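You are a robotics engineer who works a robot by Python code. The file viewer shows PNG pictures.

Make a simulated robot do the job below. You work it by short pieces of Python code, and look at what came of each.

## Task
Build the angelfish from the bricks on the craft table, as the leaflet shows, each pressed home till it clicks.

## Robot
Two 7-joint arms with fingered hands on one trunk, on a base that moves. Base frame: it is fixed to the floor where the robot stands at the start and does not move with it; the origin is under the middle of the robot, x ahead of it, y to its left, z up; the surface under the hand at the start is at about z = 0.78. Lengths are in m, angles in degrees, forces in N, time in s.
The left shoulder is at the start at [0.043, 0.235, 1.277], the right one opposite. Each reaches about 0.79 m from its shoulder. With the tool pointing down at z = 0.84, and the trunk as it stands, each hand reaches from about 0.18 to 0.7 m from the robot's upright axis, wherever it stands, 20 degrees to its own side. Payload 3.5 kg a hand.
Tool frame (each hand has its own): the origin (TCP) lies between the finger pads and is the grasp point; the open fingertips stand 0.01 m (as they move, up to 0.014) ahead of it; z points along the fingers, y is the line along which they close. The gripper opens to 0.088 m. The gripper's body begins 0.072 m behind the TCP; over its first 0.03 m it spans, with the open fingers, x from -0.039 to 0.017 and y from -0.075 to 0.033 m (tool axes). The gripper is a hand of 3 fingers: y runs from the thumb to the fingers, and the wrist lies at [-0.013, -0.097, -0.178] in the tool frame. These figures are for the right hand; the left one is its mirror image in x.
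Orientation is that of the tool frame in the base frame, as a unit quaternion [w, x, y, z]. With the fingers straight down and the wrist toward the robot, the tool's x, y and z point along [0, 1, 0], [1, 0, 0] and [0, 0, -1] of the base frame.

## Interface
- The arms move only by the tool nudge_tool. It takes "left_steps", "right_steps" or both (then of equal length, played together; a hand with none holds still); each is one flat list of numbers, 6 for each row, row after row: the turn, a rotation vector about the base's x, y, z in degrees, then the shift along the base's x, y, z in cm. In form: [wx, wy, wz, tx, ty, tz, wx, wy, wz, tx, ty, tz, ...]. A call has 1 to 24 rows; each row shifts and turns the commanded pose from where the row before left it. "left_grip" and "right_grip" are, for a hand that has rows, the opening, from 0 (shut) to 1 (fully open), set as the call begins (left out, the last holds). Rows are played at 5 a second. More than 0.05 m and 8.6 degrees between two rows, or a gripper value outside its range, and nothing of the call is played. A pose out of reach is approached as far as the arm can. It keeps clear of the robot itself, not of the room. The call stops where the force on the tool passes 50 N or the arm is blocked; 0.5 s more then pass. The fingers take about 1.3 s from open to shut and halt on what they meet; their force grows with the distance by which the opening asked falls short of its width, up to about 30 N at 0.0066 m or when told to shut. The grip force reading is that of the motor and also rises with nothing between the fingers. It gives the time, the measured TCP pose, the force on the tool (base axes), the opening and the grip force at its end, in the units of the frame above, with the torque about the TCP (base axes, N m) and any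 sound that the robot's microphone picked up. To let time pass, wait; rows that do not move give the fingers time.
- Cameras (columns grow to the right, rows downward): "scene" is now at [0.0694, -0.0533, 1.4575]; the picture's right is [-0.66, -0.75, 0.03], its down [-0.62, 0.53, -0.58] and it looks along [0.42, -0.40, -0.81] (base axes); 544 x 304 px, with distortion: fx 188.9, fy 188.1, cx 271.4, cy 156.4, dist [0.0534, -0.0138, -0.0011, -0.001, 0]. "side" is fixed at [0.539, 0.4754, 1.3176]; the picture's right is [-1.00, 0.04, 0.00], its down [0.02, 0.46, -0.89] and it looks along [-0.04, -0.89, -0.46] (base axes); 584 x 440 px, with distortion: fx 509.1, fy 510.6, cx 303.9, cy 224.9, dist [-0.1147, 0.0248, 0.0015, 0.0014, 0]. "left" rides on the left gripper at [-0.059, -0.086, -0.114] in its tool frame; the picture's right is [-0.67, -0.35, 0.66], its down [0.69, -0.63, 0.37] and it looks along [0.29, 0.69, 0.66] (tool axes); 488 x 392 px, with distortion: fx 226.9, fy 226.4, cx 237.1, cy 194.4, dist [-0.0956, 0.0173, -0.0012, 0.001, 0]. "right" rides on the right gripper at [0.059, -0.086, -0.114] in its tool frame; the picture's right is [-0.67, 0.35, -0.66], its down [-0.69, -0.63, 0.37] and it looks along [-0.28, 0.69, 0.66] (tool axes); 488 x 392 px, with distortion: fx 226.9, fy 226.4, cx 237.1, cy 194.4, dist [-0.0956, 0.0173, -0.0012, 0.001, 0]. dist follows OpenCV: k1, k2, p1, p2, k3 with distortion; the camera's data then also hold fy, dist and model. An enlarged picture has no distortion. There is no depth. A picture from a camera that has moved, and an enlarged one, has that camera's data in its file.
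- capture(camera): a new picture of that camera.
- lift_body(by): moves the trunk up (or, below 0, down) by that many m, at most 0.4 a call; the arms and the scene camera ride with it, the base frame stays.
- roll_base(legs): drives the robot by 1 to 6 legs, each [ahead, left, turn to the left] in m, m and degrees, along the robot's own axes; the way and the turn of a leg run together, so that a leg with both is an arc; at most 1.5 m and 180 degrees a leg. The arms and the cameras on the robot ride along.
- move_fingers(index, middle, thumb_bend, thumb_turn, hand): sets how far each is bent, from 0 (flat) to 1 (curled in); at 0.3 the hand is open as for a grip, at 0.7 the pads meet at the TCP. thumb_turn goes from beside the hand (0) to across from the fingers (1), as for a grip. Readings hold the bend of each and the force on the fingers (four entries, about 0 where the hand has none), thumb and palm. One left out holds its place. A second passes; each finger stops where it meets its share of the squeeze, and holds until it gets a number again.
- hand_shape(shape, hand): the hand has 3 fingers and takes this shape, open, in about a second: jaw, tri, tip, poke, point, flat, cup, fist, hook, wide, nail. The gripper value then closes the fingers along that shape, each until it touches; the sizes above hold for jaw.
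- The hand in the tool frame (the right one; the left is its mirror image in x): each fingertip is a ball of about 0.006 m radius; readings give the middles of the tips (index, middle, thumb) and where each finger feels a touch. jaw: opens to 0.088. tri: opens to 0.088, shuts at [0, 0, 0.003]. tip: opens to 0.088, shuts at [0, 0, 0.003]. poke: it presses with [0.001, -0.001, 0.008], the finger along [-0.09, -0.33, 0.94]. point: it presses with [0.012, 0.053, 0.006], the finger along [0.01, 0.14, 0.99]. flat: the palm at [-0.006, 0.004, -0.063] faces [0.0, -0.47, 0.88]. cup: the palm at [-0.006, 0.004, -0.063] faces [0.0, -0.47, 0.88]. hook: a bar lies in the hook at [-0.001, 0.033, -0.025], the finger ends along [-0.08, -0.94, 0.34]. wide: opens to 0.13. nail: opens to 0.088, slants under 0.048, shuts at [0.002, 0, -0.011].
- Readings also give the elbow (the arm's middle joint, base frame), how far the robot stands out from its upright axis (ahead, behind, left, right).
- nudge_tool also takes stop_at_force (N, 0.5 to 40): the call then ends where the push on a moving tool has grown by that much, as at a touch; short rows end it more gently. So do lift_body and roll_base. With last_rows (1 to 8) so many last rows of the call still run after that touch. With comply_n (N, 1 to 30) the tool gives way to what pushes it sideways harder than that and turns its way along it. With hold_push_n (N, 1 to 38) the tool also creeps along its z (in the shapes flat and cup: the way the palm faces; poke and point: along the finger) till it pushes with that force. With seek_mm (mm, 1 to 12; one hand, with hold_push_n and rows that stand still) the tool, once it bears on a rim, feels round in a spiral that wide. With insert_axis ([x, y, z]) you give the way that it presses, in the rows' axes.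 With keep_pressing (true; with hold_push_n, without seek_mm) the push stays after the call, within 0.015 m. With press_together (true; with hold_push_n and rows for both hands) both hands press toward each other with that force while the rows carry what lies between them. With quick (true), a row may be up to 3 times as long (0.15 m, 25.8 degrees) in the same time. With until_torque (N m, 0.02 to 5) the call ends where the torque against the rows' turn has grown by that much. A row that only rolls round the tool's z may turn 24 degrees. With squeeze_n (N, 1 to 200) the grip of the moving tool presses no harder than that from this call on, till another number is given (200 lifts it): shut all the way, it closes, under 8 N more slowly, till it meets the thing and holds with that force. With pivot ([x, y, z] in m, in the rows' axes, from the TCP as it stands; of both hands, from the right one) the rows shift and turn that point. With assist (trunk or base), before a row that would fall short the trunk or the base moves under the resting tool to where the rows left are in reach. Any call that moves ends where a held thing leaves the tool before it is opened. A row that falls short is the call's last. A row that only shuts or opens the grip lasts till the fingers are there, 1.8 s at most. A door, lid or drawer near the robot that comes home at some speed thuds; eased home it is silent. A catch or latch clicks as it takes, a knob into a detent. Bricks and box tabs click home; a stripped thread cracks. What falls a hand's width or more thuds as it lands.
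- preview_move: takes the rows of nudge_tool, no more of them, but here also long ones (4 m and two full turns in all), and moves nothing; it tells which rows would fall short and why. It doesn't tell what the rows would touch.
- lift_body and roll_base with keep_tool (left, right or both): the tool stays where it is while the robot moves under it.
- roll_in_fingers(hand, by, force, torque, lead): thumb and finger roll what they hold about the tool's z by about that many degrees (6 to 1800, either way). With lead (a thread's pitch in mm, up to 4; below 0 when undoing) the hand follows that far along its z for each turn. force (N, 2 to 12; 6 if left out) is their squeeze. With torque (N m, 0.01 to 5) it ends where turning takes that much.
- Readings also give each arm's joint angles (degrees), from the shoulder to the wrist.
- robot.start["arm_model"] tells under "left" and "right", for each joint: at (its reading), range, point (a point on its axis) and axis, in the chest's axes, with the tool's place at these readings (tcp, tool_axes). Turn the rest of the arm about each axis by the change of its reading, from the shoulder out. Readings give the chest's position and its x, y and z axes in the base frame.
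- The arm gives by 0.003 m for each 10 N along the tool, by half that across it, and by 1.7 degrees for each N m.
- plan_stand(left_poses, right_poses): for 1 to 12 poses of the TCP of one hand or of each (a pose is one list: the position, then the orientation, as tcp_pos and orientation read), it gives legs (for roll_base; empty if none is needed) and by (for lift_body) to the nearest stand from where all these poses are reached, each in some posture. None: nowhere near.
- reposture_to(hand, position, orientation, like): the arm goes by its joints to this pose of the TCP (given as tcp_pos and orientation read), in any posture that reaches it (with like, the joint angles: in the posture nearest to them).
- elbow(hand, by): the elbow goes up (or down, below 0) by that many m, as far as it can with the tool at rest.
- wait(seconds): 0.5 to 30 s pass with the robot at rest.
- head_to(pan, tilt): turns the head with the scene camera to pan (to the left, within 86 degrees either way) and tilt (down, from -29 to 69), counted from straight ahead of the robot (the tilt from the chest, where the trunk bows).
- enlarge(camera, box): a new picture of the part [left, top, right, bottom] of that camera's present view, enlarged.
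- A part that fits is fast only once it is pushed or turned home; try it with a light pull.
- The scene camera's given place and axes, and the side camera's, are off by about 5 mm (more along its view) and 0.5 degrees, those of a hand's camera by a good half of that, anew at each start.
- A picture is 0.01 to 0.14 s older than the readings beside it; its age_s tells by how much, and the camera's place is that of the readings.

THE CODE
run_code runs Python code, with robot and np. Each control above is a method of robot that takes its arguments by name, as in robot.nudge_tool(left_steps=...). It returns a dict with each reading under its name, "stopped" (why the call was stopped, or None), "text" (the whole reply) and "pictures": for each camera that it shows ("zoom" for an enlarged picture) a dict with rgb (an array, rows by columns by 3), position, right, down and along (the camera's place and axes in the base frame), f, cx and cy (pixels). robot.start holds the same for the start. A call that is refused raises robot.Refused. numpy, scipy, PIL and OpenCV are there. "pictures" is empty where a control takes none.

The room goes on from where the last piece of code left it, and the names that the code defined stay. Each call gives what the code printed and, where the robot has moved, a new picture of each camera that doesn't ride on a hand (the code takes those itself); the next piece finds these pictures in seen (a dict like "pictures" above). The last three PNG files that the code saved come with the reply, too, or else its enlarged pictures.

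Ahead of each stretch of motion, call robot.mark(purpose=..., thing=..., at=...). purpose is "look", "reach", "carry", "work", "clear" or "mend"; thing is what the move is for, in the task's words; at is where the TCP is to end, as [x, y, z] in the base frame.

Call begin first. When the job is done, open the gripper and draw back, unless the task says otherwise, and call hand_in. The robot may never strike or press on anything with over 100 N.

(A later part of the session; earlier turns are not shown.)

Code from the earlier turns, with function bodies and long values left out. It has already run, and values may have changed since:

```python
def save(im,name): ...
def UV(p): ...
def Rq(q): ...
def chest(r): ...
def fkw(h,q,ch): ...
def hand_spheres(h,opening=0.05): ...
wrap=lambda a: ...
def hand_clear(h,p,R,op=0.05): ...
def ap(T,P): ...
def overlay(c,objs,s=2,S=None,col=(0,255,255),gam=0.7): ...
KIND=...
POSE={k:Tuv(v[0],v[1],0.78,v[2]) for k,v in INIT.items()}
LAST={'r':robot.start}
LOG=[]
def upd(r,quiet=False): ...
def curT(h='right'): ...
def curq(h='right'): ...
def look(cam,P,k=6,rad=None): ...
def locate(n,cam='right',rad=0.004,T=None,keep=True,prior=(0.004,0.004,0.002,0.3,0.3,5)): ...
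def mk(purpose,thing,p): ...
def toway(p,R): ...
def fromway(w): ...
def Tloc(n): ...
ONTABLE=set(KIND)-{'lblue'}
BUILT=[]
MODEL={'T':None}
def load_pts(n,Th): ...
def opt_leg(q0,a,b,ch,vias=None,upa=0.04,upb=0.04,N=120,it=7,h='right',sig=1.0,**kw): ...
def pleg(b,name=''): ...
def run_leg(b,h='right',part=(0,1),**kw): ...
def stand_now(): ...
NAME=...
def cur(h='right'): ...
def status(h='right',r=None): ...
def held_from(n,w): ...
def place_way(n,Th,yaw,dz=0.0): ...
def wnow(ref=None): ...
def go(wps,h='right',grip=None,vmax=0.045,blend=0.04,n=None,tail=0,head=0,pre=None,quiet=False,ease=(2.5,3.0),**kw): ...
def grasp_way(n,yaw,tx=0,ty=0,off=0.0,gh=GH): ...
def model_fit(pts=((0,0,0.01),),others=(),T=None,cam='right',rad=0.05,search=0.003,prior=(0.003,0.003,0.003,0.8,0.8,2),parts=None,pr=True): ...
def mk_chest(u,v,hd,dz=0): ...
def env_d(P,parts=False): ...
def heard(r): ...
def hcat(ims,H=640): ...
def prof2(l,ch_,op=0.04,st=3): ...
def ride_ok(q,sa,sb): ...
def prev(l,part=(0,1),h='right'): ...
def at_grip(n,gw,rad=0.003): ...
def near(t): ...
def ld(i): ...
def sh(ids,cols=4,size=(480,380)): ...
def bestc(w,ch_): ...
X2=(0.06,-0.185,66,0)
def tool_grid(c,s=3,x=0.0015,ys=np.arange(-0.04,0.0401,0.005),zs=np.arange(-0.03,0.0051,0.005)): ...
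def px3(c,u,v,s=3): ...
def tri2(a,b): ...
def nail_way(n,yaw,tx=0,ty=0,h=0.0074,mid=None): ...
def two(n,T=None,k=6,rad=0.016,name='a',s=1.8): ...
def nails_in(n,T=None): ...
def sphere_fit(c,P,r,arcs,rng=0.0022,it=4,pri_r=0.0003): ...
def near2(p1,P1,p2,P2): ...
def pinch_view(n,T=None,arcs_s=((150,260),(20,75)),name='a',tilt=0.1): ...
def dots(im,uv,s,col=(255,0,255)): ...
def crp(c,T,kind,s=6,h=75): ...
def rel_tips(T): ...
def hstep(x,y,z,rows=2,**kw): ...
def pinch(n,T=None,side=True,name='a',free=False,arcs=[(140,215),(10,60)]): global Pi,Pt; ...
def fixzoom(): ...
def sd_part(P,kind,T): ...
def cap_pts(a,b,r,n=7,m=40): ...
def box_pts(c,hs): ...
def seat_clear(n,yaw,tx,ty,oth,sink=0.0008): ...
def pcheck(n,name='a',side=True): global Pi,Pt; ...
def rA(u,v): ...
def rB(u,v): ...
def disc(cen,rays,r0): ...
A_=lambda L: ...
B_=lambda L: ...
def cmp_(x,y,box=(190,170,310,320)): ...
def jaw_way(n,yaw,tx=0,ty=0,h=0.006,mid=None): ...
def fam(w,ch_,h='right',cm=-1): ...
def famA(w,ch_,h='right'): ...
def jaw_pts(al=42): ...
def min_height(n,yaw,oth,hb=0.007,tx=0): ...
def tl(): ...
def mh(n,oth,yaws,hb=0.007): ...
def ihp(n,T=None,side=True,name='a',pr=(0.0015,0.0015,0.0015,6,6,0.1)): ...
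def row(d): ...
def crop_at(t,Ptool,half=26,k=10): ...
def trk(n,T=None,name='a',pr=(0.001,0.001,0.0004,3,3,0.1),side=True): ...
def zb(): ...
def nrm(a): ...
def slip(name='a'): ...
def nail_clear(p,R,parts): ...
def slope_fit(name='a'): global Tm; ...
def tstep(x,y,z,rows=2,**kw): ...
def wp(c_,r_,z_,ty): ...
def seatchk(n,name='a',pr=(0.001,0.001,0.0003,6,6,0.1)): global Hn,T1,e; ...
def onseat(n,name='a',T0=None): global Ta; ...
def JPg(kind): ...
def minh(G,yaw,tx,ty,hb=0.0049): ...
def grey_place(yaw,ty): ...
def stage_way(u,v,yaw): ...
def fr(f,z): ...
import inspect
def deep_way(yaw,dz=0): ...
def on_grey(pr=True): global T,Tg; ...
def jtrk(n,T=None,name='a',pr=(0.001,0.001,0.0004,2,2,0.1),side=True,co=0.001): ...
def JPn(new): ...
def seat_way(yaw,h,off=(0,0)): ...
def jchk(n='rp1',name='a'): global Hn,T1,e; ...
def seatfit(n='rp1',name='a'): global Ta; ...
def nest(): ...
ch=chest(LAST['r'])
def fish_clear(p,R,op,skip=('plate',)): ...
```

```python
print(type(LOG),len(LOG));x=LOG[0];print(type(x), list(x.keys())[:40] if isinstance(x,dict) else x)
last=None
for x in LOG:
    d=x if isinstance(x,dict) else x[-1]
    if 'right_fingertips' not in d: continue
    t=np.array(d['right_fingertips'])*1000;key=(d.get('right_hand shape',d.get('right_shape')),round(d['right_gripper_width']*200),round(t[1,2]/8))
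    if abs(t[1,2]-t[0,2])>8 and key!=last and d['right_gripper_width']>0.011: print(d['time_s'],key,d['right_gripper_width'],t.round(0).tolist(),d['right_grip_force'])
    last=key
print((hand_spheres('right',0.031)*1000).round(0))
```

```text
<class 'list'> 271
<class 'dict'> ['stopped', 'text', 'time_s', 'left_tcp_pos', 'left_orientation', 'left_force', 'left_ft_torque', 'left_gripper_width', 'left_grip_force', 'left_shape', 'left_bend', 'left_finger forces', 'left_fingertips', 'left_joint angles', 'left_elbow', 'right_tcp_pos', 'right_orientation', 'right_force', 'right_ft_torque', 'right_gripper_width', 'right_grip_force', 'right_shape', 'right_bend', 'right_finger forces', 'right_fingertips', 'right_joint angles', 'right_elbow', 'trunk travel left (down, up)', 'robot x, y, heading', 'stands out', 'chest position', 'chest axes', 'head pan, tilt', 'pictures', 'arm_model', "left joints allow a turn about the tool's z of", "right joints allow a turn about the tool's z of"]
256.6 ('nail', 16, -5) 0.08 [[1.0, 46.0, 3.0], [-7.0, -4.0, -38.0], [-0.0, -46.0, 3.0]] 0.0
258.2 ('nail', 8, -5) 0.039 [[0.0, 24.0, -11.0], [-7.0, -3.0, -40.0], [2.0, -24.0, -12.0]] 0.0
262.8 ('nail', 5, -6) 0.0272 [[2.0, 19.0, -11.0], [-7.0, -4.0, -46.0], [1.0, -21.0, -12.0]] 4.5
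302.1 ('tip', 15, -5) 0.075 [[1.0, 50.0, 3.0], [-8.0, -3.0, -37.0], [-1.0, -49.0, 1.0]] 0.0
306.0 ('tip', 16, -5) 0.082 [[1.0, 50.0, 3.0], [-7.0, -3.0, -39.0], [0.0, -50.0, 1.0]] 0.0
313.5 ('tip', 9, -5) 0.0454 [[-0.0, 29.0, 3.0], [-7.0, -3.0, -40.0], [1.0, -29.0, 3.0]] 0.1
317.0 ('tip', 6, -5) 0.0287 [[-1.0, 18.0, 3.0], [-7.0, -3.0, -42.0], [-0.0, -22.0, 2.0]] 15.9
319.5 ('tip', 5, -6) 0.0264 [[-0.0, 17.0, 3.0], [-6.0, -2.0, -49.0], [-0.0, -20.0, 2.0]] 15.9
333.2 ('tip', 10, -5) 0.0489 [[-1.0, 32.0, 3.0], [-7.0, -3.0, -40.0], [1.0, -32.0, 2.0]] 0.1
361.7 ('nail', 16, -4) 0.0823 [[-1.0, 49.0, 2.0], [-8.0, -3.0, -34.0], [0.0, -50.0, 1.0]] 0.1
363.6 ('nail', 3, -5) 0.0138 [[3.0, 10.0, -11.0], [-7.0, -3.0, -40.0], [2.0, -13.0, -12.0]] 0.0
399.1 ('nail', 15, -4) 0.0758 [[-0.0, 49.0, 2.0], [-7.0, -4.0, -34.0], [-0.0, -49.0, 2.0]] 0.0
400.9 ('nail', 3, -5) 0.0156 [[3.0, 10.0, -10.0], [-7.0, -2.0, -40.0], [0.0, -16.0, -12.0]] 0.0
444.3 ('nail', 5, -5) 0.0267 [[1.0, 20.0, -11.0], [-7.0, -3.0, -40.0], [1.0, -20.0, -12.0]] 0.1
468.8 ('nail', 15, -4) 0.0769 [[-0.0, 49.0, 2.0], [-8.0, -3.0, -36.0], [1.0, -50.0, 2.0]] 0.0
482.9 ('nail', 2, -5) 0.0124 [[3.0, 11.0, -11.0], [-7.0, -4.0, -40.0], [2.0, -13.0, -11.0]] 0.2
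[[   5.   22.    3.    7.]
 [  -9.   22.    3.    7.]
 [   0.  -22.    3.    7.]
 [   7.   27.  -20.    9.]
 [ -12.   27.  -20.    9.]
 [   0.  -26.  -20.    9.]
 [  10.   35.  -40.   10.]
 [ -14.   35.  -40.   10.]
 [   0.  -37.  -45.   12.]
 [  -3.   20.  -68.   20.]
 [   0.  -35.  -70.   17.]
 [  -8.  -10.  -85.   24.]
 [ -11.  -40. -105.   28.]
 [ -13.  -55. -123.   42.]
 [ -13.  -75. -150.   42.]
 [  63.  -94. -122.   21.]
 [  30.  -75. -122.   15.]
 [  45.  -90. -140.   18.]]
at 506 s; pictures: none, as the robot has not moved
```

```python
for ty in (22,26,30):
    gw=grasp_way('grey',177,0,ty,0.001,0.0185);Th=held_from('grey',gw);o=[]
    for dz in (0,0.006,0.010):
        pw=place_way('grey',Th,46,dz);o.append(float(min(fish_clear(*fromway(pw),0.031)[0],fish_clear(*fromway(pw),0.042)[0])))
    pw=place_way('grey',Th,46,0)
    tips=[(ap(np.linalg.inv(Th),p_)*1000).round(1).tolist() for p_ in ([0.0,0.0195,0.0055],[0,-0.0235,0.0045])]
    print(ty,o,'leaf',(hand_clear('right',*fromway(pw),0.04).min()*1000).round(1),'pick',bestc(gw,ch),'place',bestc(pw,ch),tips)
gw=grasp_way('grey',177,0,26,0.001,0.0185)
l=opt_leg(curq(),wnow(288),gw,ch,vias=[[0.50,0.165,0.93,240,0,12],[0.55,0.165,0.86,185,0,24]],upa=0.025,upb=0.035,skip=('grey',),N=100,it=5,op=0.05,endm=0.01,sig=0.5);pleg(l);prof2(l,ch,0.05)
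```

```text
22 [7.6, 1.6, -2.4] leaf 19.0 pick (68, [67, 57, -134, 65, -38, 74, 29]) place (70, [-44, 55, -21, 123, -12, -27, 101]) [[-1.9, 21.5, 13.3], [-1.6, -21.5, 14.3]]
26 [8.1, 2.1, -0.7] leaf 16.1 pick (77, [67, 54, -136, 61, -38, 79, 29]) place (60, [-44, 57, -21, 121, -19, -21, 109]) [[-1.9, 21.5, 13.4], [-1.5, -21.5, 14.4]]
30 [9.0, 3.0, 2.5] leaf 13.2 pick (76, [64, 53, -131, 57, -46, 85, 32]) place (50, [-44, 58, -21, 119, -31, -15, 120]) [[-1.9, 21.5, 13.5], [-1.4, -21.5, 14.4]]
 cost 0.85 arm/hand/self/joint/err/viol/len [ 43  67 128  14   0   2  68] qend [  54   60 -105   62  -67   87   39]
0 [  0.41   0.15   0.92 287.94   0.11   0.06] [  86   61 -122  130 -117   90   12] 193 105 128 14
3 [  0.43   0.16   0.93 283.89   0.14   1.38] [  88   65 -122  129 -115   91   11] 193 103 148 15
6 [  0.45   0.16   0.94 278.04   0.18   3.29] [  88   68 -121  126 -113   92   10] 187 93 169 18
9 [  0.47   0.17   0.94 271.29   0.23   5.45] [  88   70 -121  122 -111   92   11] 180 85 191 22
12 [  0.49   0.17   0.94 263.73   0.28   7.79] [  87   72 -121  118 -108   92   11] 172 78 211 26
15 [  0.51   0.17   0.93 255.5    0.33  10.23] [  85   72 -120  113 -105   93   13] 163 74 224 27
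18 [  0.52   0.17   0.93 246.74   0.39  12.69] [  83   72 -119  108 -102   93   16] 154 71 232 28
21 [  0.53   0.17   0.92 237.63   0.44  15.07] [  80   72 -117  103  -99   92   20] 143 69 236 30
24 [  0.54   0.17   0.9  228.39   0.47  17.34] [  77   72 -116   99  -95   91   25] 131 67 238 31
27 [  0.54   0.16   0.89 219.21   0.49  19.41] [  74   71 -114   94  -91   90   30] 118 67 239 33
30 [  0.54   0.16   0.88 210.29   0.47  21.23] [  70   70 -113   90  -86   89   33] 105 67 240 34
33 [  0.54   0.16   0.86 201.84   0.4   22.74] [  67   69 -111   85  -82   88   36] 91 70 243 36
36 [  0.54   0.16   0.85 194.02   0.31  23.95] [  63   68 -109   79  -77   87   38] 78 74 248 38
39 [  0.54   0.16   0.84 187.     0.19  24.88] [  60   66 -108   74  -73   87   40] 66 81 252 39
42 [  0.55   0.16   0.82 180.88   0.07  25.6 ] [  57   64 -106   69  -70   87   40] 56 86 255 41
45 [  0.55   0.16   0.8  177.41   0.    26.  ] [  54   60 -105   62  -67   87   39] 43 92 257 42
at 506 s; pictures: none, as the robot has not moved
```

```python
l1=l;Th=held_from('grey',gw)
for dz in (0.0,0.006):
    for oc,orow in ((0,0),(0.003,0),(0,-0.01),(0.002,-0.02),(0.002,-0.03)):
        pw=place_way('grey',Th,46,dz);pw[:3]+=UV(MODEL['T'][:3,:3]@np.r_[oc,orow,0]);print(dz,oc,orow,fish_clear(*fromway(pw),0.031),(hand_clear('right',*fromway(pw),0.031).min()*1000).round(1))
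pw=place_way('grey',Th,46,0.012);pw[:3]+=UV(MODEL['T'][:3,:3]@np.r_[0.0,-0.034,0]);print(pw.round(3))
for dz in (0,0.03,0.06,0.09): print(dz,fish_clear(*fromway(pw+[0,0,dz,0,0,0]),0.031))
import time;t0=time.time()
l2=opt_leg(l1['Q'][-1],gw,pw,ch,vias=[[0.52,0.16,0.95,165,0,15],[0.42,0.10,1.0,100,0,15],[0.39,0.07,0.93,50,0,22]],upa=0.04,upb=0.04,skip=('grey',),load=load_pts('grey',Th),N=120,it=7,op=0.03,endm=0.01);pleg(l2);prof2(l2,ch,0.03);print(time.time()-t0)
```

```text
0.0 0 0 (np.float64(8.1), 'orB', [10.0, 35.0, -40.0, 10.0]) 16.1
0.0 0.003 0 (np.float64(8.1), 'orB', [10.0, 35.0, -40.0, 10.0]) 13.3
0.0 0 -0.01 (np.float64(8.1), 'orB', [10.0, 35.0, -40.0, 10.0]) 14.9
0.0 0.002 -0.02 (np.float64(8.1), 'orB', [10.0, 35.0, -40.0, 10.0]) 15.5
0.0 0.002 -0.03 (np.float64(8.1), 'orB', [10.0, 35.0, -40.0, 10.0]) 20.8
0.006 0 0 (np.float64(2.1), 'orB', [10.0, 35.0, -40.0, 10.0]) 17.9
0.006 0.003 0 (np.float64(2.3), 'orB', [10.0, 35.0, -40.0, 10.0]) 15.1
0.006 0 -0.01 (np.float64(2.1), 'orB', [10.0, 35.0, -40.0, 10.0]) 17.4
0.006 0.002 -0.02 (np.float64(2.1), 'orB', [10.0, 35.0, -40.0, 10.0]) 18.5
0.006 0.002 -0.03 (np.float64(2.1), 'orB', [10.0, 35.0, -40.0, 10.0]) 23.8
[ 0.393  0.074  0.817 46.145  0.131 26.146]
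0 (np.float64(3.2), 'orB', [10.0, 35.0, -40.0, 10.0])
0.03 (np.float64(3.2), 'redP', [10.0, 35.0, -40.0, 10.0])
0.06 (np.float64(11.7), 'redP', [7.0, 27.0, -20.0, 9.0])
0.09 (np.float64(19.8), 'redP', [5.0, 22.0, 3.0, 7.0])
 cost 2.08 arm/hand/self/joint/err/viol/len [ 36  39 100   9   3   8  88] qend [  33   77 -130  126   97   82  -32]
0 [  0.55   0.16   0.8  177.41   0.    26.  ] [  54   60 -105   62  -67   87   39] 43 92 259 42
3 [  0.55   0.16   0.84 177.08  -0.03  25.8 ] [  58   67 -106   71  -68   87   43] 58 79 258 41
6 [  0.54   0.17   0.88 172.37  -0.41  23.02] [  61   75 -103   80  -66   85   49] 76 62 254 44
9 [  0.52   0.19   0.92 164.06  -1.11  19.06] [  63   83 -100   91  -61   78   58] 87 44 240 47
12 [  0.48   0.17   0.96 155.21  -1.9   18.38] [ 63  93 -98 108 -57  67  72] 78 46 203 36
15 [  0.44   0.14   0.97 144.36  -2.4   20.69] [  60  102 -100  121  -52   55   83] 53 64 167 23
18 [  0.42   0.12   0.97 132.69  -2.63  22.85] [  56  108 -102  127  -44   44   86] 38 52 149 17
21 [  0.41   0.1    0.96 120.55  -2.76  24.72] [  52  112 -107  131  -31   34   82] 36 53 141 13
24 [  0.4    0.08   0.95 108.24  -2.82  26.38] [  50  113 -114  133   -7   26   65] 40 57 139 11
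27 [ 0.4   0.07  0.94 96.04 -2.8  27.82] [  52  113 -126  134   27   25   34] 48 63 140 10
30 [ 0.39  0.06  0.93 84.23 -2.72 29.  ] [  51  110 -134  134   54   33    6] 59 69 143 10
33 [ 0.39  0.05  0.91 73.05 -2.52 29.81] [  46  104 -138  134   68   47  -10] 72 74 148 9
36 [ 0.39  0.05  0.9  62.74 -2.12 30.01] [  40   98 -138  134   76   61  -20] 86 81 151 9
39 [ 0.39  0.05  0.88 53.58 -1.37 29.14] [  36   92 -136  135   83   72  -27] 100 76 132 9
42 [ 0.39  0.07  0.86 46.82 -0.04 26.5 ] [  35   84 -132  133   95   80  -34] 88 62 105 11
45 [ 0.39  0.07  0.82 46.14  0.13 26.15] [  33   77 -130  126   97   82  -32] 66 42 100 17
6.658540487289429
at 506 s; pictures: none, as the robot has not moved
```

```python
for d in LOG:
    if 405<d['time_s']<484 and 'right_tcp_pos' in d:
        p=np.array(d['right_tcp_pos']);w=toway(p,Rq(d['right_orientation']))
        if p[2]>0.86 or d['time_s']>455: print(d['time_s'],d['robot x, y, heading'],w.round(3).tolist(),np.round(d['right_joint angles']).astype(int).tolist(),d['right_shape'],d['right_gripper_width'])
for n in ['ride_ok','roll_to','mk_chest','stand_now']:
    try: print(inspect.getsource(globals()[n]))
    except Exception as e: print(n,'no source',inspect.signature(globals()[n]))
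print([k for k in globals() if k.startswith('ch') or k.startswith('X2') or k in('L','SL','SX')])
```

```text
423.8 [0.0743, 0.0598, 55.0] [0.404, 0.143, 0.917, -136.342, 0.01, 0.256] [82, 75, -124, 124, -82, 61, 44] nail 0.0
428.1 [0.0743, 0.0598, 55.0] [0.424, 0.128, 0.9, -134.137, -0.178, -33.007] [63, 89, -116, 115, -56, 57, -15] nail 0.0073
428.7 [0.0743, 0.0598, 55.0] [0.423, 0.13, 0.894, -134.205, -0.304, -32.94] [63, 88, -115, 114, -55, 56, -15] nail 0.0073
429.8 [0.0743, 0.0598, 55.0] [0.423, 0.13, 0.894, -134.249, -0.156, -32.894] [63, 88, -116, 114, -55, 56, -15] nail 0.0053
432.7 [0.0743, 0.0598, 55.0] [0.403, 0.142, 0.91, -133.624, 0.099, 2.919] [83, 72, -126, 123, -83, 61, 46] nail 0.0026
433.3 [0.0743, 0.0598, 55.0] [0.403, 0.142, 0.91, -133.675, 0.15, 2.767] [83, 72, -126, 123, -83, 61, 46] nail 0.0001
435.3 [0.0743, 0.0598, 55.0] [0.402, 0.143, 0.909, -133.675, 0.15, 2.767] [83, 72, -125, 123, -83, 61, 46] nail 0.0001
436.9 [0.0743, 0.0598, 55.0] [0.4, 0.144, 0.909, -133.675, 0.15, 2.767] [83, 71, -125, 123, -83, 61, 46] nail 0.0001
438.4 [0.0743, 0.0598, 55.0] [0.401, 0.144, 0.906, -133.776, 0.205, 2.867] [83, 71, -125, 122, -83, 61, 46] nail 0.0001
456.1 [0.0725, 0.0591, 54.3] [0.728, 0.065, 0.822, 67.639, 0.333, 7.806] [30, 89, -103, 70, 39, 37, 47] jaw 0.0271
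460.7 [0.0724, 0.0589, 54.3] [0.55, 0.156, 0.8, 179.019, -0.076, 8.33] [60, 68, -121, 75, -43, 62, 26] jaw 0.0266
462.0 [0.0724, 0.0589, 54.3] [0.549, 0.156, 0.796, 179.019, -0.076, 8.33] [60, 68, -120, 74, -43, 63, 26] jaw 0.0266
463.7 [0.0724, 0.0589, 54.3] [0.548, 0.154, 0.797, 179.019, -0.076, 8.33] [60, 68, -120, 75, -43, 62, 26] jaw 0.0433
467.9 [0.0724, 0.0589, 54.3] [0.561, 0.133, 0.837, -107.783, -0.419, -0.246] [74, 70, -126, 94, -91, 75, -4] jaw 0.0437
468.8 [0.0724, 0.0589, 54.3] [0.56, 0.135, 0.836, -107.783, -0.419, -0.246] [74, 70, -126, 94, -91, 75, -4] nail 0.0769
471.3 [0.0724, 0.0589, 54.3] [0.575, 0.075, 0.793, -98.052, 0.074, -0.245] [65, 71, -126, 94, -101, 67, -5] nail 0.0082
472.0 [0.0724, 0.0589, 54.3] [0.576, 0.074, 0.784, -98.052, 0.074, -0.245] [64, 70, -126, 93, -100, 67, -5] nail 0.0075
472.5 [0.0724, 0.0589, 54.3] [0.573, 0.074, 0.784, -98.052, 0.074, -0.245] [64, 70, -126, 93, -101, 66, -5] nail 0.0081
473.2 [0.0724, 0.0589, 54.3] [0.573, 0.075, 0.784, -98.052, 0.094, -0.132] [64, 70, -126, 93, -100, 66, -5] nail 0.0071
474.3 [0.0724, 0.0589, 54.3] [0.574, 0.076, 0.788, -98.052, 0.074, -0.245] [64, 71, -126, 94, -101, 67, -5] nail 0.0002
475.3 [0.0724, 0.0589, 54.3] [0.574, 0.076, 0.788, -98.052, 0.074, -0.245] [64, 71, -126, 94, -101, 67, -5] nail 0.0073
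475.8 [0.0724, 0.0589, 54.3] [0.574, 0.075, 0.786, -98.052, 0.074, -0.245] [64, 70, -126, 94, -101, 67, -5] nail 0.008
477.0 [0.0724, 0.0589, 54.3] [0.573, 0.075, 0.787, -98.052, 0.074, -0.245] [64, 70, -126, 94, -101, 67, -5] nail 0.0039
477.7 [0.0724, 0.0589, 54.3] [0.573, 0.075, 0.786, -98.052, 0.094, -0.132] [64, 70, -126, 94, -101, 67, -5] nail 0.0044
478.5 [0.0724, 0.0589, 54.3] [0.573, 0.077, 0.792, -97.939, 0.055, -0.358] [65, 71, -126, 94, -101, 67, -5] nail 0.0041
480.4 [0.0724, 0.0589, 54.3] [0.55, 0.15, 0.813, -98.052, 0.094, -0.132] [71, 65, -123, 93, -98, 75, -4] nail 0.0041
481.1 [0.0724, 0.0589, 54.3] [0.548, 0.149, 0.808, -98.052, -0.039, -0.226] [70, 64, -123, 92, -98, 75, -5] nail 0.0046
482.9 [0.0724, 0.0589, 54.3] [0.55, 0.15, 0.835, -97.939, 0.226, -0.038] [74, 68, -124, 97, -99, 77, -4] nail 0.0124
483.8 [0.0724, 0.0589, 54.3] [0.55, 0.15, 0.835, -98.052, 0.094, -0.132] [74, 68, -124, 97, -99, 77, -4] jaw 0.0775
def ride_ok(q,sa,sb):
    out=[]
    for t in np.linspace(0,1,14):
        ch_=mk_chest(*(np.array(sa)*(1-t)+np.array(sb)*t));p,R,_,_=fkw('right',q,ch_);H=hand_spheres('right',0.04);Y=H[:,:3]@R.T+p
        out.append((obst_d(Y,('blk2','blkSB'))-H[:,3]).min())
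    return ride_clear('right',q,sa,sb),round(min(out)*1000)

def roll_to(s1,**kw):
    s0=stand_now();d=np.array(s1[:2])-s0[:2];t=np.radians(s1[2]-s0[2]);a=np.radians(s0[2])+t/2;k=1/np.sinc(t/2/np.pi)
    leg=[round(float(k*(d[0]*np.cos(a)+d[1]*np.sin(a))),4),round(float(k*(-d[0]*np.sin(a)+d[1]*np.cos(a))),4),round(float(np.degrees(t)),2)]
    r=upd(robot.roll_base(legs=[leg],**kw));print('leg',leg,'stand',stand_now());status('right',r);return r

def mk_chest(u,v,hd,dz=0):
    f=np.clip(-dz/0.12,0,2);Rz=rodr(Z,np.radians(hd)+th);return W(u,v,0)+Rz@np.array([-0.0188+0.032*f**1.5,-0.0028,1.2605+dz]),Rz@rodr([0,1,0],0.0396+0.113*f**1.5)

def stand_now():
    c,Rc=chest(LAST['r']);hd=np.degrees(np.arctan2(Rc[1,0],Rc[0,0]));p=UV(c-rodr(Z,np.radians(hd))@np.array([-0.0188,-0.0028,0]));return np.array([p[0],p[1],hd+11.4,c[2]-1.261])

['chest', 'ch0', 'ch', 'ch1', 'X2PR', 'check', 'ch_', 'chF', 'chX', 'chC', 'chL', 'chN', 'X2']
at 506 s; pictures: none, as the robot has not moved
```

```python
print(X2,stand_now())
sL=stand_now()[:3];sX=np.array([0.06,-0.186,66.]);chX2=mk_chest(*sX)
def ride_pose(q,ch_,ref):
    p,R,_,_=fkw('right',q,ch_);w=toway(p,R);w[3]=ref+wrap(w[3]-ref);return w
pw=place_way('grey',Th,46,0.014);pw[:3]+=UV(MODEL['T'][:3,:3]@np.r_[0.001,-0.036,0])
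for wR in ([0.46,0.19,0.98,150,0,15],[0.47,0.22,0.97,130,0,20],[0.45,0.24,0.96,110,0,20]):
    wR=np.array(wR,float)
    l2=opt_leg(l1['Q'][-1],gw,wR,ch,vias=None,upa=0.04,upb=0.0,skip=('grey',),load=load_pts('grey',Th),N=60,it=4,op=0.03);pleg(l2)
    q=l2['Q'][-1];print('   ride',ride_ok(q,sL,sX));w2=ride_pose(q,chX2,wR[3]);print('   ',w2.round(3))
    l3=opt_leg(q,w2,pw,chX2,vias=[[0.39,0.04,0.93,70,0,22]],upa=0,upb=0.04,skip=('grey',),load=load_pts('grey',Th),N=100,it=6,op=0.03,endm=0.01);pleg(l3)
```

```text
(0.06, -0.185, 66, 0) [ 0.0566  0.0764 65.8197  0.0022]
 cost 0.27 arm/hand/self/joint/err/viol/len [ 43  43 193  27   0   0  21] qend [ 66  97 -97 117 -58  58  86]
   ride (array([44., 37.]), 47)
    [  0.463  -0.071   0.977 150.178  -0.065  15.058]
 cost 1.30 arm/hand/self/joint/err/viol/len [33 37 88 13  0  6 62] qend [ 43  61 -93 115   6 -62 158]
 cost 0.33 arm/hand/self/joint/err/viol/len [ 43  41 217  32   0   0  29] qend [ 63  95 -96 112 -49  48 100]
   ride (array([26., 15.]), 47)
    [  0.473  -0.041   0.967 130.178  -0.041  20.077]
 cost 2.47 arm/hand/self/joint/err/viol/len [24 15 98  7  1  2 56] qend [  49   60 -102  115    5  -63  165]
 cost 0.45 arm/hand/self/joint/err/viol/len [ 43  37 208  24   0   0  41] qend [ 63  96 -99 120 -48  24 125]
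   ride (array([28., 32.]), 31)
    [  0.452  -0.021   0.957 110.178  -0.012  20.086]
 cost 1.20 arm/hand/self/joint/err/viol/len [27 32 84 14  0  5 40] qend [ 40  61 -90 115   6 -62 155]
at 506 s; pictures: none, as the robot has not moved
```

```python
for d in LOG:
    if 100<d['time_s']<345 and 'right_tcp_pos' in d:
        p=np.array(d['right_tcp_pos']);w=toway(p,Rq(d['right_orientation']))
        if 'click' in d['text'] or p[2]>0.97 or (p[2]<0.81 and d['right_grip_force']>10): print(d['time_s'],d['robot x, y, heading'],w.round(2).tolist(),np.round(d['right_joint angles']).astype(int).tolist(),d['right_shape'],d['right_gripper_width'])
print(robot.start['arm_model']['right']['joints'] if 'joints' in robot.start['arm_model']['right'] else robot.start['arm_model']['right'])
```

```text
103.4 [-0.0038, -0.0072, 0.1] [0.41, 0.15, 0.85, 46.27, 0.36, 0.2] [45, 15, -64, 88, 41, -73, 63] jaw 0.0001
117.3 [0.02, -0.1839, 45.9] [0.39, 0.17, 0.86, 46.22, -0.2, 0.11] [34, 24, -50, 97, 35, -100, 100] jaw 0.0241
128.4 [0.02, -0.1839, 45.9] [0.71, -0.13, 0.8, 79.61, 0.39, 5.06] [55, 72, -123, 59, 29, 38, 52] jaw 0.0255
135.9 [0.02, -0.1839, 45.9] [0.41, 0.15, 0.86, 46.55, -0.49, 5.29] [80, 40, -114, 102, 45, -69, 146] jaw 0.0215
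144.5 [0.02, -0.1839, 45.9] [0.74, -0.29, 0.8, 114.67, 5.73, -15.2] [37, 80, -114, 51, 16, 58, 4] jaw 0.028
156.1 [0.02, -0.1839, 45.9] [0.39, 0.17, 0.88, 43.36, 1.72, -13.95] [89, 24, -116, 91, 76, -83, 137] jaw 0.0218
164.8 [0.02, -0.1839, 45.9] [0.75, -0.36, 0.8, 96.15, 4.99, -11.84] [26, 78, -112, 41, 24, 62, 13] jaw 0.0278
175.6 [0.02, -0.1839, 45.9] [0.41, 0.14, 0.88, 45.85, 1.39, -12.15] [91, 30, -121, 99, 69, -77, 140] jaw 0.0235
178.0 [0.02, -0.1839, 45.9] [0.35, 0.1, 0.97, 72.44, 0.69, -0.06] [98, 49, -117, 129, 49, -67, 131] jaw 0.0498
180.7 [0.0001, -0.0064, -0.1] [0.41, -0.03, 0.97, 26.35, 0.57, -0.01] [98, 49, -117, 129, 49, -67, 131] jaw 0.0498
185.2 [0.0001, -0.0065, 0.0] [0.39, -0.19, 0.8, 42.98, 0.26, -12.24] [64, 62, -122, 115, -2, -54, 115] jaw 0.0287
186.8 [0.0001, -0.0065, 0.0] [0.39, -0.19, 0.8, 42.98, 0.26, -12.24] [63, 62, -122, 115, -2, -54, 115] jaw 0.0237
194.9 [-0.0, -0.0065, 0.0] [0.35, 0.2, 0.88, 44.62, -0.63, -10.09] [82, 3, -103, 86, 55, -77, 109] jaw 0.0223
205.0 [0.0001, -0.0065, 0.0] [0.38, -0.47, 0.79, -166.94, -0.21, -13.73] [58, 64, -121, 53, -71, 87, -52] jaw 0.0263
215.7 [-0.0, -0.0065, 0.0] [0.35, 0.21, 0.89, 45.58, -0.82, -13.07] [75, 3, -93, 87, 54, -88, 102] jaw 0.0232
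224.6 [0.0001, -0.0065, 0.0] [0.37, -0.34, 0.8, 106.56, -0.11, -0.12] [62, 74, -124, 85, -19, 44, 25] jaw 0.0259
231.4 [0.0001, -0.0065, 0.0] [0.39, 0.17, 0.9, 46.21, -0.69, 1.4] [93, 14, -113, 92, 48, -50, 114] jaw 0.0246
238.0 [0.0001, -0.0065, 0.0] [0.34, -0.12, 0.79, -0.35, 3.17, 7.75] [49, 52, -105, 120, 24, -84, 152] jaw 0.025
244.7 [0.0001, -0.0065, 0.0] [0.41, 0.15, 0.89, 46.04, 1.13, 7.83] [80, 24, -101, 92, 51, -46, 94] jaw 0.0229
253.6 [0.0001, -0.0065, 0.0] [0.34, -0.27, 0.8, 24.89, 0.0, 0.0] [38, 79, -102, 119, -14, -46, 123] jaw 0.0223
277.8 [0.0001, -0.0065, 0.0] [0.43, 0.13, 0.89, 46.2, -0.16, 8.11] [74, 28, -96, 91, 49, -45, 86] nail 0.0049
289.3 [0.0001, -0.0065, 0.0] [0.45, -0.4, 0.8, 11.4, 0.24, -0.24] [29, 82, -82, 94, -7, -18, 113] jaw 0.0258
295.8 [0.0001, -0.0065, 0.0] [0.39, 0.17, 0.91, 46.12, -0.47, -0.4] [79, 20, -94, 96, 53, -66, 97] jaw 0.0224
317.0 [0.0149, -0.1906, 26.6] [0.78, -0.63, 0.79, 5.3, -4.14, -17.48] [24, 66, -82, 24, -5, 7, 113] tip 0.0287
319.5 [0.0149, -0.1906, 26.6] [0.63, -0.49, 0.97, 14.0, -1.9, -9.46] [47, 119, -98, 117, 18, -28, 109] tip 0.0264
321.9 [-0.0021, -0.0125, -0.4] [0.38, -0.55, 0.97, -13.2, -1.89, -9.39] [47, 119, -98, 117, 18, -28, 109] tip 0.0265
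330.6 [-0.0021, -0.0127, -0.4] [0.37, 0.18, 0.91, 46.07, -2.38, -16.16] [75, 8, -91, 91, 53, -90, 99] tip 0.0258
333.2 [-0.0022, -0.0127, -0.4] [0.41, 0.04, 1.01, 70.3, -0.05, 0.25] [74, 50, -79, 115, 76, -54, 44] tip 0.0489
334.1 [-0.0021, -0.0127, -0.4] [0.41, 0.04, 1.01, 70.3, -0.05, 0.25] [74, 50, -79, 115, 76, -55, 44] jaw 0.0805
336.9 [0.0102, -0.1927, 46.9] [0.28, 0.15, 1.01, 117.73, 0.21, 0.15] [74, 50, -79, 115, 76, -55, 44] jaw 0.0811
{'at': [-60.69, 84.03, 33.39, 143.75, 54.82, -50.38, 66.35], 'range': [[-66.0, 170.0], [-23.0, 147.0], [-147.0, 147.0], [2.0, 144.0], [-164.0, 164.0], [-164.0, 164.0], [-172.0, 172.0]], 'point': [[0.0382, -0.1708, 0.0014], [0.0208, -0.2352, 0.0112], [-0.0102, -0.3196, 0.0193], [-0.058, -0.5268, 0.0267], [0.0273, -0.5009, -0.0088], [0.1789, -0.3944, -0.0679], [0.2137, -0.3945, -0.1104]], 'axis': [[-0.0005, -0.9548, 0.2972], [-0.4908, 0.2592, 0.8319], [-0.3431, -0.9351, 0.0889], [0.3986, -0.0592, 0.9152], [0.7796, 0.5475, -0.3041], [0.9307, -0.3464, 0.1174], [0.6342, -0.0022, -0.7732]], 'slides': [False, False, False, False, False, False, False], 'tcp': [0.283, -0.3823, -0.2416], 'tool_axes': [[-0.0007, 1.0, -0.0034], [0.9992, 0.0008, 0.0411], [0.0411, -0.0033, -0.9992]]}
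at 506 s; pictures: none, as the robot has not moved
```

```python
res=[]
for vias in ([[0.52,0.16,0.95,165,0,15],[0.42,0.10,0.98,110,0,25],[0.39,0.05,0.92,60,0,30]],
             [[0.52,0.16,0.93,165,0,25],[0.45,0.08,0.97,120,0,30],[0.38,0.03,0.90,70,0,30]],
             [[0.52,0.16,0.93,170,0,25],[0.42,0.08,0.98,140,0,30],[0.36,0.01,0.88,80,0,30]],
             [[0.52,0.18,0.95,170,0,25],[0.40,0.12,0.99,130,-10,30],[0.35,0.04,0.88,70,-10,28]]):
    l2=opt_leg(l1['Q'][-1],gw,pw,ch,vias=vias,upa=0.04,upb=0.015,skip=('grey',),load=load_pts('grey',Th),N=160,it=9,op=0.03,endm=0.01);pleg(l2);res.append(l2)
l2=min(res,key=lambda x:x['cost']);prof2(l2,ch,0.03)
```

```text
cost 1.31 arm/hand/self/joint/err/viol/len [ 36  28 100  12   3   1  84] qend [  20   81 -113  127   99   73  -34]
 cost 1.34 arm/hand/self/joint/err/viol/len [ 35  44 100  13   3   2  88] qend [ -4  83 -84 127 103  60 -36]
 cost 1.24 arm/hand/self/joint/err/viol/len [ 36  33 100  12   3   0  83] qend [  22   81 -116  127   98   74  -33]
 cost 1.30 arm/hand/self/joint/err/viol/len [ 35  43 100  12   3   1  82] qend [  19   81 -112  127   99   73  -34]
0 [  0.55   0.16   0.8  177.41   0.    26.  ] [  54   60 -105   62  -67   87   39] 43 92 259 42
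3 [  0.54   0.16   0.83 174.57   0.09  25.84] [  57   67 -105   71  -67   86   45] 54 75 255 42
6 [  0.53   0.17   0.88 167.55   0.26  25.5 ] [  60   75 -103   82  -64   82   54] 66 51 245 44
9 [  0.51   0.16   0.92 159.89   0.16  25.47] [  62   84 -101   94  -61   78   65] 77 33 226 46
12 [  0.47   0.15   0.96 153.68  -0.56  26.19] [  64   93 -100  108  -59   71   76] 72 51 194 36
15 [  0.43   0.12   0.98 145.24  -1.5   27.52] [  61  103 -102  123  -55   60   85] 51 63 153 21
18 [  0.4    0.08   0.97 134.12  -1.76  28.39] [  56  109 -106  130  -47   47   86] 37 56 133 14
21 [  0.39   0.06   0.95 122.59  -1.6   28.86] [  50  112 -112  132  -31   35   76] 36 57 129 12
24 [  0.38   0.03   0.93 110.92  -1.3   29.13] [  46  111 -121  132   -2   27   51] 38 57 133 12
27 [ 0.38  0.02  0.91 99.38 -0.95 29.25] [  40  107 -126  130   33   30   16] 42 58 139 14
30 [ 0.37  0.    0.88 88.22 -0.59 29.22] [  32  101 -126  127   53   41   -5] 48 60 145 17
33 [ 0.37 -0.    0.86 77.69 -0.27 29.01] [  25   95 -125  125   64   52  -15] 56 61 151 19
36 [ 0.37  0.    0.85 68.01 -0.03 28.57] [  21   91 -124  124   72   61  -21] 66 63 154 20
39 [ 0.38  0.02  0.84 59.34  0.1  27.88] [  20   87 -121  125   80   67  -26] 75 61 135 19
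42 [ 0.39  0.05  0.83 51.84  0.14 26.98] [  20   84 -119  127   90   71  -30] 79 53 116 17
45 [ 0.39  0.07  0.82 46.14  0.13 26.15] [  22   81 -116  127   98   74  -33] 72 44 100 17
at 506 s; pictures: none, as the robot has not moved
```

```python
l2best=l2
mk('clear',NAME['rp1'],cur()[0]+[0,0,0.02])
X=l1['X'];print(np.round(X,3))
mk('reach',NAME['grey'],fromway(gw)[0])
r=run_leg(l1,part=(0,0.84),vmax=0.035);print(heard(r))
r=upd(robot.hand_shape(shape='tip',hand='right'));status()
T,c=locate('grey',rad=0.003);POSE['grey']=T
Tm,cs=model_fit([(0.036,0.004,0.1),(0.03,0.025,0.06)],rad=0.05,search=0.003,cam='side') if False else (None,None)
Ts=MODEL['T']@Tloc('rp1');c2=look('side',ap(Ts,[0,0,-0.005]),k=5)
save(hcat([overlay(c,[(KIND['grey'],T)],1.6),overlay(c2,[],1.6)],640),'a')
```

```text
[[  0.415   0.155   0.921 287.939   0.11    0.061]
 [  0.415   0.155   0.922 287.938   0.11    0.061]
 [  0.415   0.155   0.924 287.93    0.11    0.063]
 [  0.415   0.155   0.925 287.91    0.11    0.07 ]
 [  0.415   0.155   0.926 287.87    0.11    0.083]
 [  0.415   0.155   0.927 287.805   0.111   0.104]
 [  0.416   0.155   0.928 287.708   0.111   0.136]
 [  0.416   0.155   0.928 287.572   0.112   0.18 ]
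 [  0.417   0.155   0.929 287.391   0.114   0.24 ]
 [  0.417   0.156   0.93  287.159   0.115   0.315]
 [  0.418   0.156   0.931 286.869   0.117   0.41 ]
 [  0.42    0.156   0.931 286.515   0.12    0.526]
 [  0.421   0.156   0.932 286.091   0.123   0.664]
 [  0.423   0.157   0.933 285.589   0.127   0.828]
 [  0.425   0.157   0.933 285.004   0.131   1.019]
 [  0.427   0.158   0.934 284.329   0.136   1.239]
 [  0.43    0.158   0.934 283.558   0.141   1.491]
 [  0.433   0.159   0.935 282.684   0.147   1.777]
 [  0.437   0.16    0.935 281.701   0.155   2.098]
 [  0.44    0.16    0.936 280.606   0.162   2.455]
 [  0.444   0.161   0.936 279.402   0.171   2.847]
 [  0.449   0.162   0.936 278.095   0.181   3.271]
 [  0.454   0.163   0.937 276.69    0.191   3.725]
 [  0.459   0.164   0.937 275.192   0.201   4.207]
 [  0.464   0.165   0.937 273.605   0.212   4.714]
 [  0.469   0.166   0.937 271.934   0.224   5.244]
 [  0.474   0.167   0.937 270.185   0.236   5.795]
 [  0.479   0.168   0.937 268.362   0.249   6.365]
 [  0.485   0.169   0.937 266.471   0.262   6.95 ]
 [  0.49    0.17    0.936 264.516   0.275   7.55 ]
 [  0.495   0.171   0.936 262.502   0.288   8.16 ]
 [  0.5     0.171   0.935 260.434   0.302   8.781]
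 [  0.505   0.172   0.934 258.318   0.316   9.408]
 [  0.509   0.172   0.933 256.157   0.33   10.039]
 [  0.513   0.172   0.932 253.958   0.344  10.673]
 [  0.517   0.173   0.93  251.725   0.358  11.307]
 [  0.521   0.173   0.929 249.463   0.371  11.939]
 [  0.524   0.172   0.927 247.176   0.385  12.567]
 [  0.526   0.172   0.925 244.869   0.399  13.19 ]
 [  0.529   0.171   0.922 242.546   0.411  13.806]
 [  0.531   0.171   0.92  240.21    0.424  14.415]
 [  0.533   0.17    0.917 237.867   0.436  15.016]
 [  0.534   0.169   0.914 235.518   0.446  15.607]
 [  0.535   0.168   0.911 233.17    0.456  16.188]
 [  0.536   0.167   0.908 230.826   0.465  16.757]
 [  0.537   0.166   0.905 228.489   0.472  17.314]
 [  0.538   0.165   0.902 226.165   0.478  17.857]
 [  0.538   0.164   0.899 223.856   0.482  18.385]
 [  0.538   0.163   0.895 221.568   0.485  18.897]
 [  0.539   0.162   0.892 219.304   0.486  19.392]
 [  0.539   0.161   0.888 217.067   0.485  19.869]
 [  0.539   0.161   0.885 214.863   0.481  20.327]
 [  0.539   0.16    0.881 212.696   0.475  20.765]
 [  0.539   0.159   0.878 210.568   0.467  21.182]
 [  0.54    0.158   0.874 208.485   0.457  21.576]
 [  0.54    0.158   0.871 206.449   0.444  21.948]
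 [  0.54    0.158   0.868 204.463   0.428  22.299]
 [  0.54    0.157   0.864 202.531   0.411  22.628]
 [  0.541   0.157   0.861 200.654   0.392  22.937]
 [  0.541   0.157   0.858 198.835   0.371  23.226]
 [  0.541   0.157   0.855 197.078   0.349  23.497]
 [  0.542   0.157   0.852 195.384   0.327  23.749]
 [  0.542   0.157   0.849 193.758   0.303  23.983]
 [  0.542   0.157   0.846 192.2     0.28   24.2  ]
 [  0.543   0.157   0.843 190.714   0.256  24.401]
 [  0.543   0.158   0.84  189.304   0.232  24.586]
 [  0.544   0.158   0.838 187.97    0.208  24.756]
 [  0.544   0.158   0.835 186.717   0.185  24.912]
 [  0.544   0.158   0.833 185.547   0.163  25.054]
 [  0.545   0.159   0.83  184.463   0.142  25.183]
 [  0.545   0.159   0.828 183.467   0.122  25.299]
 [  0.545   0.159   0.826 182.562   0.104  25.404]
 [  0.546   0.159   0.824 181.75    0.087  25.498]
 [  0.546   0.16    0.822 181.028   0.073  25.582]
 [  0.546   0.16    0.82  180.391   0.06   25.655]
 [  0.546   0.16    0.819 179.833   0.049  25.72 ]
 [  0.546   0.16    0.817 179.35    0.039  25.776]
 [  0.547   0.16    0.816 178.936   0.031  25.824]
 [  0.547   0.16    0.814 178.585   0.024  25.864]
 [  0.547   0.16    0.813 178.293   0.018  25.898]
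 [  0.547   0.16    0.811 178.053   0.013  25.926]
 [  0.547   0.161   0.81  177.861   0.009  25.948]
 [  0.547   0.161   0.808 177.712   0.006  25.965]
 [  0.547   0.161   0.807 177.6     0.004  25.978]
 [  0.547   0.161   0.806 177.519   0.002  25.987]
 [  0.547   0.161   0.804 177.466   0.001  25.993]
 [  0.547   0.161   0.803 177.433   0.     25.997]
 [  0.547   0.161   0.801 177.416   0.     25.999]
 [  0.547   0.161   0.8   177.41    0.     26.   ]
 [  0.547   0.161   0.798 177.409   0.     26.   ]]
t 510.9 stopped None | uvz [0.5479 0.16   0.8151] yaw 179.8 z-axis [-0.001 -0.439 -0.899] read [0.5486 0.1602 0.8136] F [ 0.3 -0.1  0.3] w 0.0 gf 8.0
   q [55.6, 63.9, -104.4, 67.8, -70.6, 87.4, 40.8] elbow [0.577 0.081 1.196]
   >> stops so far: 1
   rows 22 err mm [ 1.6 -0.  -3.6] deg [-0.29  0.02 -0.03]
[]
t 512.1 stopped None | uvz [0.5481 0.16   0.8152] yaw 179.8 z-axis [ 0.    -0.438 -0.899] read [0.5489 0.1601 0.8138] F [0.8 0.3 0. ] w 0.0797 gf 0.1
   q [55.6, 64.0, -104.4, 67.9, -70.6, 87.2, 40.9] elbow [0.58  0.081 1.195]
grey right u 0.5512 v 0.1579 z 0.7801 yaw 87.20 tilt(0.13,0.01) | d mm [ 2.1 -2.1  0.7] {'n': 154, 'nvis': 164, 'med_mm': 0.071, 'sd': array([0.1 , 0.3 , 0.47, 0.24, 0.24, 0.26])}
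at 513 s; pictures: scene, side, a.png
```

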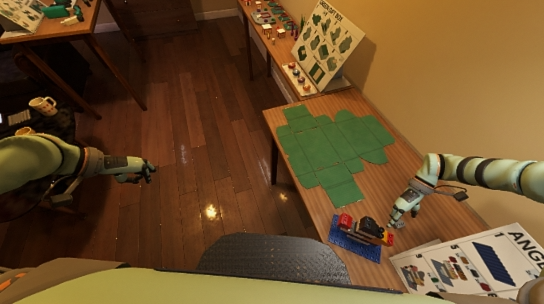

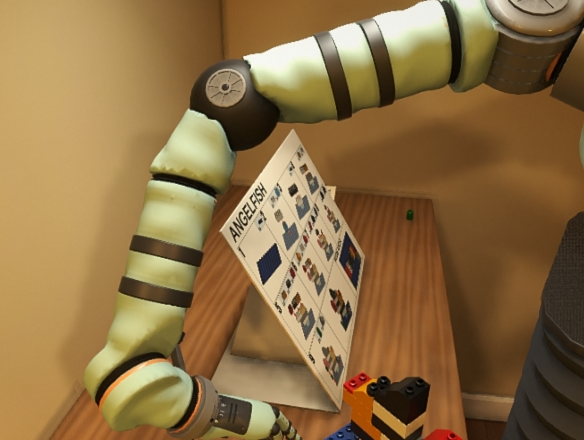

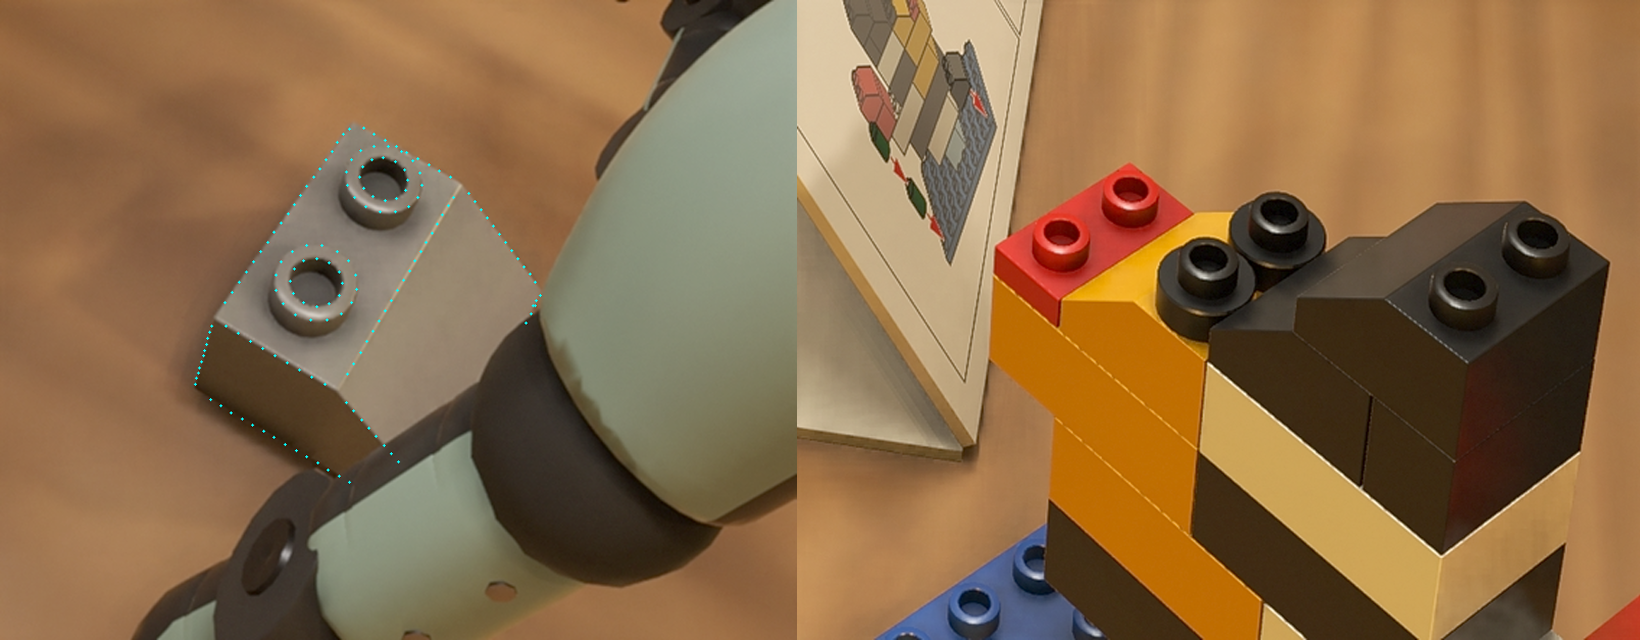

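```python
gw=grasp_way('grey',177,0,26,0.001,0.0187);ex=held_from('grey',gw)[:3,3]*1000
mk('reach',NAME['grey'],fromway(gw)[0])
r=go([fromway(gw)],n=4,grip=0.52);tl()
T,c=locate('grey',rad=0.003,prior=(0.004,0.004,0.004,0.4,0.4,5));POSE['grey']=T
Ti=np.linalg.inv(T)@curT();print('in tool',(ap(np.linalg.inv(curT()),T[:3,3])*1000).round(1),'expected',ex.round(1))
t=np.array(LAST['r']['right_fingertips'])+[0,-0.0005,0.0025];print('tips in brick frame',(ap(Ti,t[[0,2]])*1000).round(1))
save(overlay(c,[(KIND['grey'],T)],1.6),'a')
```

```text
t 515.4 stopped None | uvz [0.5482 0.1593 0.7984] yaw 177.3 z-axis [-0.02  -0.435 -0.9  ] read [0.5475 0.1596 0.7982] F [-0.2  0.2  0.9] w 0.0456 gf 0.1
   q [53.1, 62.0, -103.4, 63.8, -68.7, 86.5, 40.4] elbow [0.574 0.081 1.179]
   >> stops so far: 1
   rows 4 err mm [-1.   0.8 -0.3] deg [ 0.19 -0.02  0.12]
t 515.4 tips [[0.3, 29.2, 3.0], [-6.4, -3.4, -40.2], [-0.2, -29.2, 3.1]] ff [0.0, 0.0, 0.0] w 0.0456 gf 0.1 bend [0.49, 0.93, 0.49, 1.0] Fz 0.9
     touch [None, None, [-0.005, -0.0141, 0.0086]] | None
grey right u 0.5512 v 0.1575 z 0.7799 yaw 87.48 tilt(0.10,-0.08) | d mm [ 0.  -0.3 -0.2] {'n': 135, 'nvis': 138, 'med_mm': 0.083, 'sd': array([0.13, 0.42, 0.54, 0.32, 0.31, 0.31])}
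in tool [-6.6 -3.1 17.4] expected [-7.7 -2.  16.9]
tips in brick frame [[ -1.   31.9  13.6]
 [ -0.7 -26.5  13.4]]
at 515 s; pictures: scene, side, a.png
```

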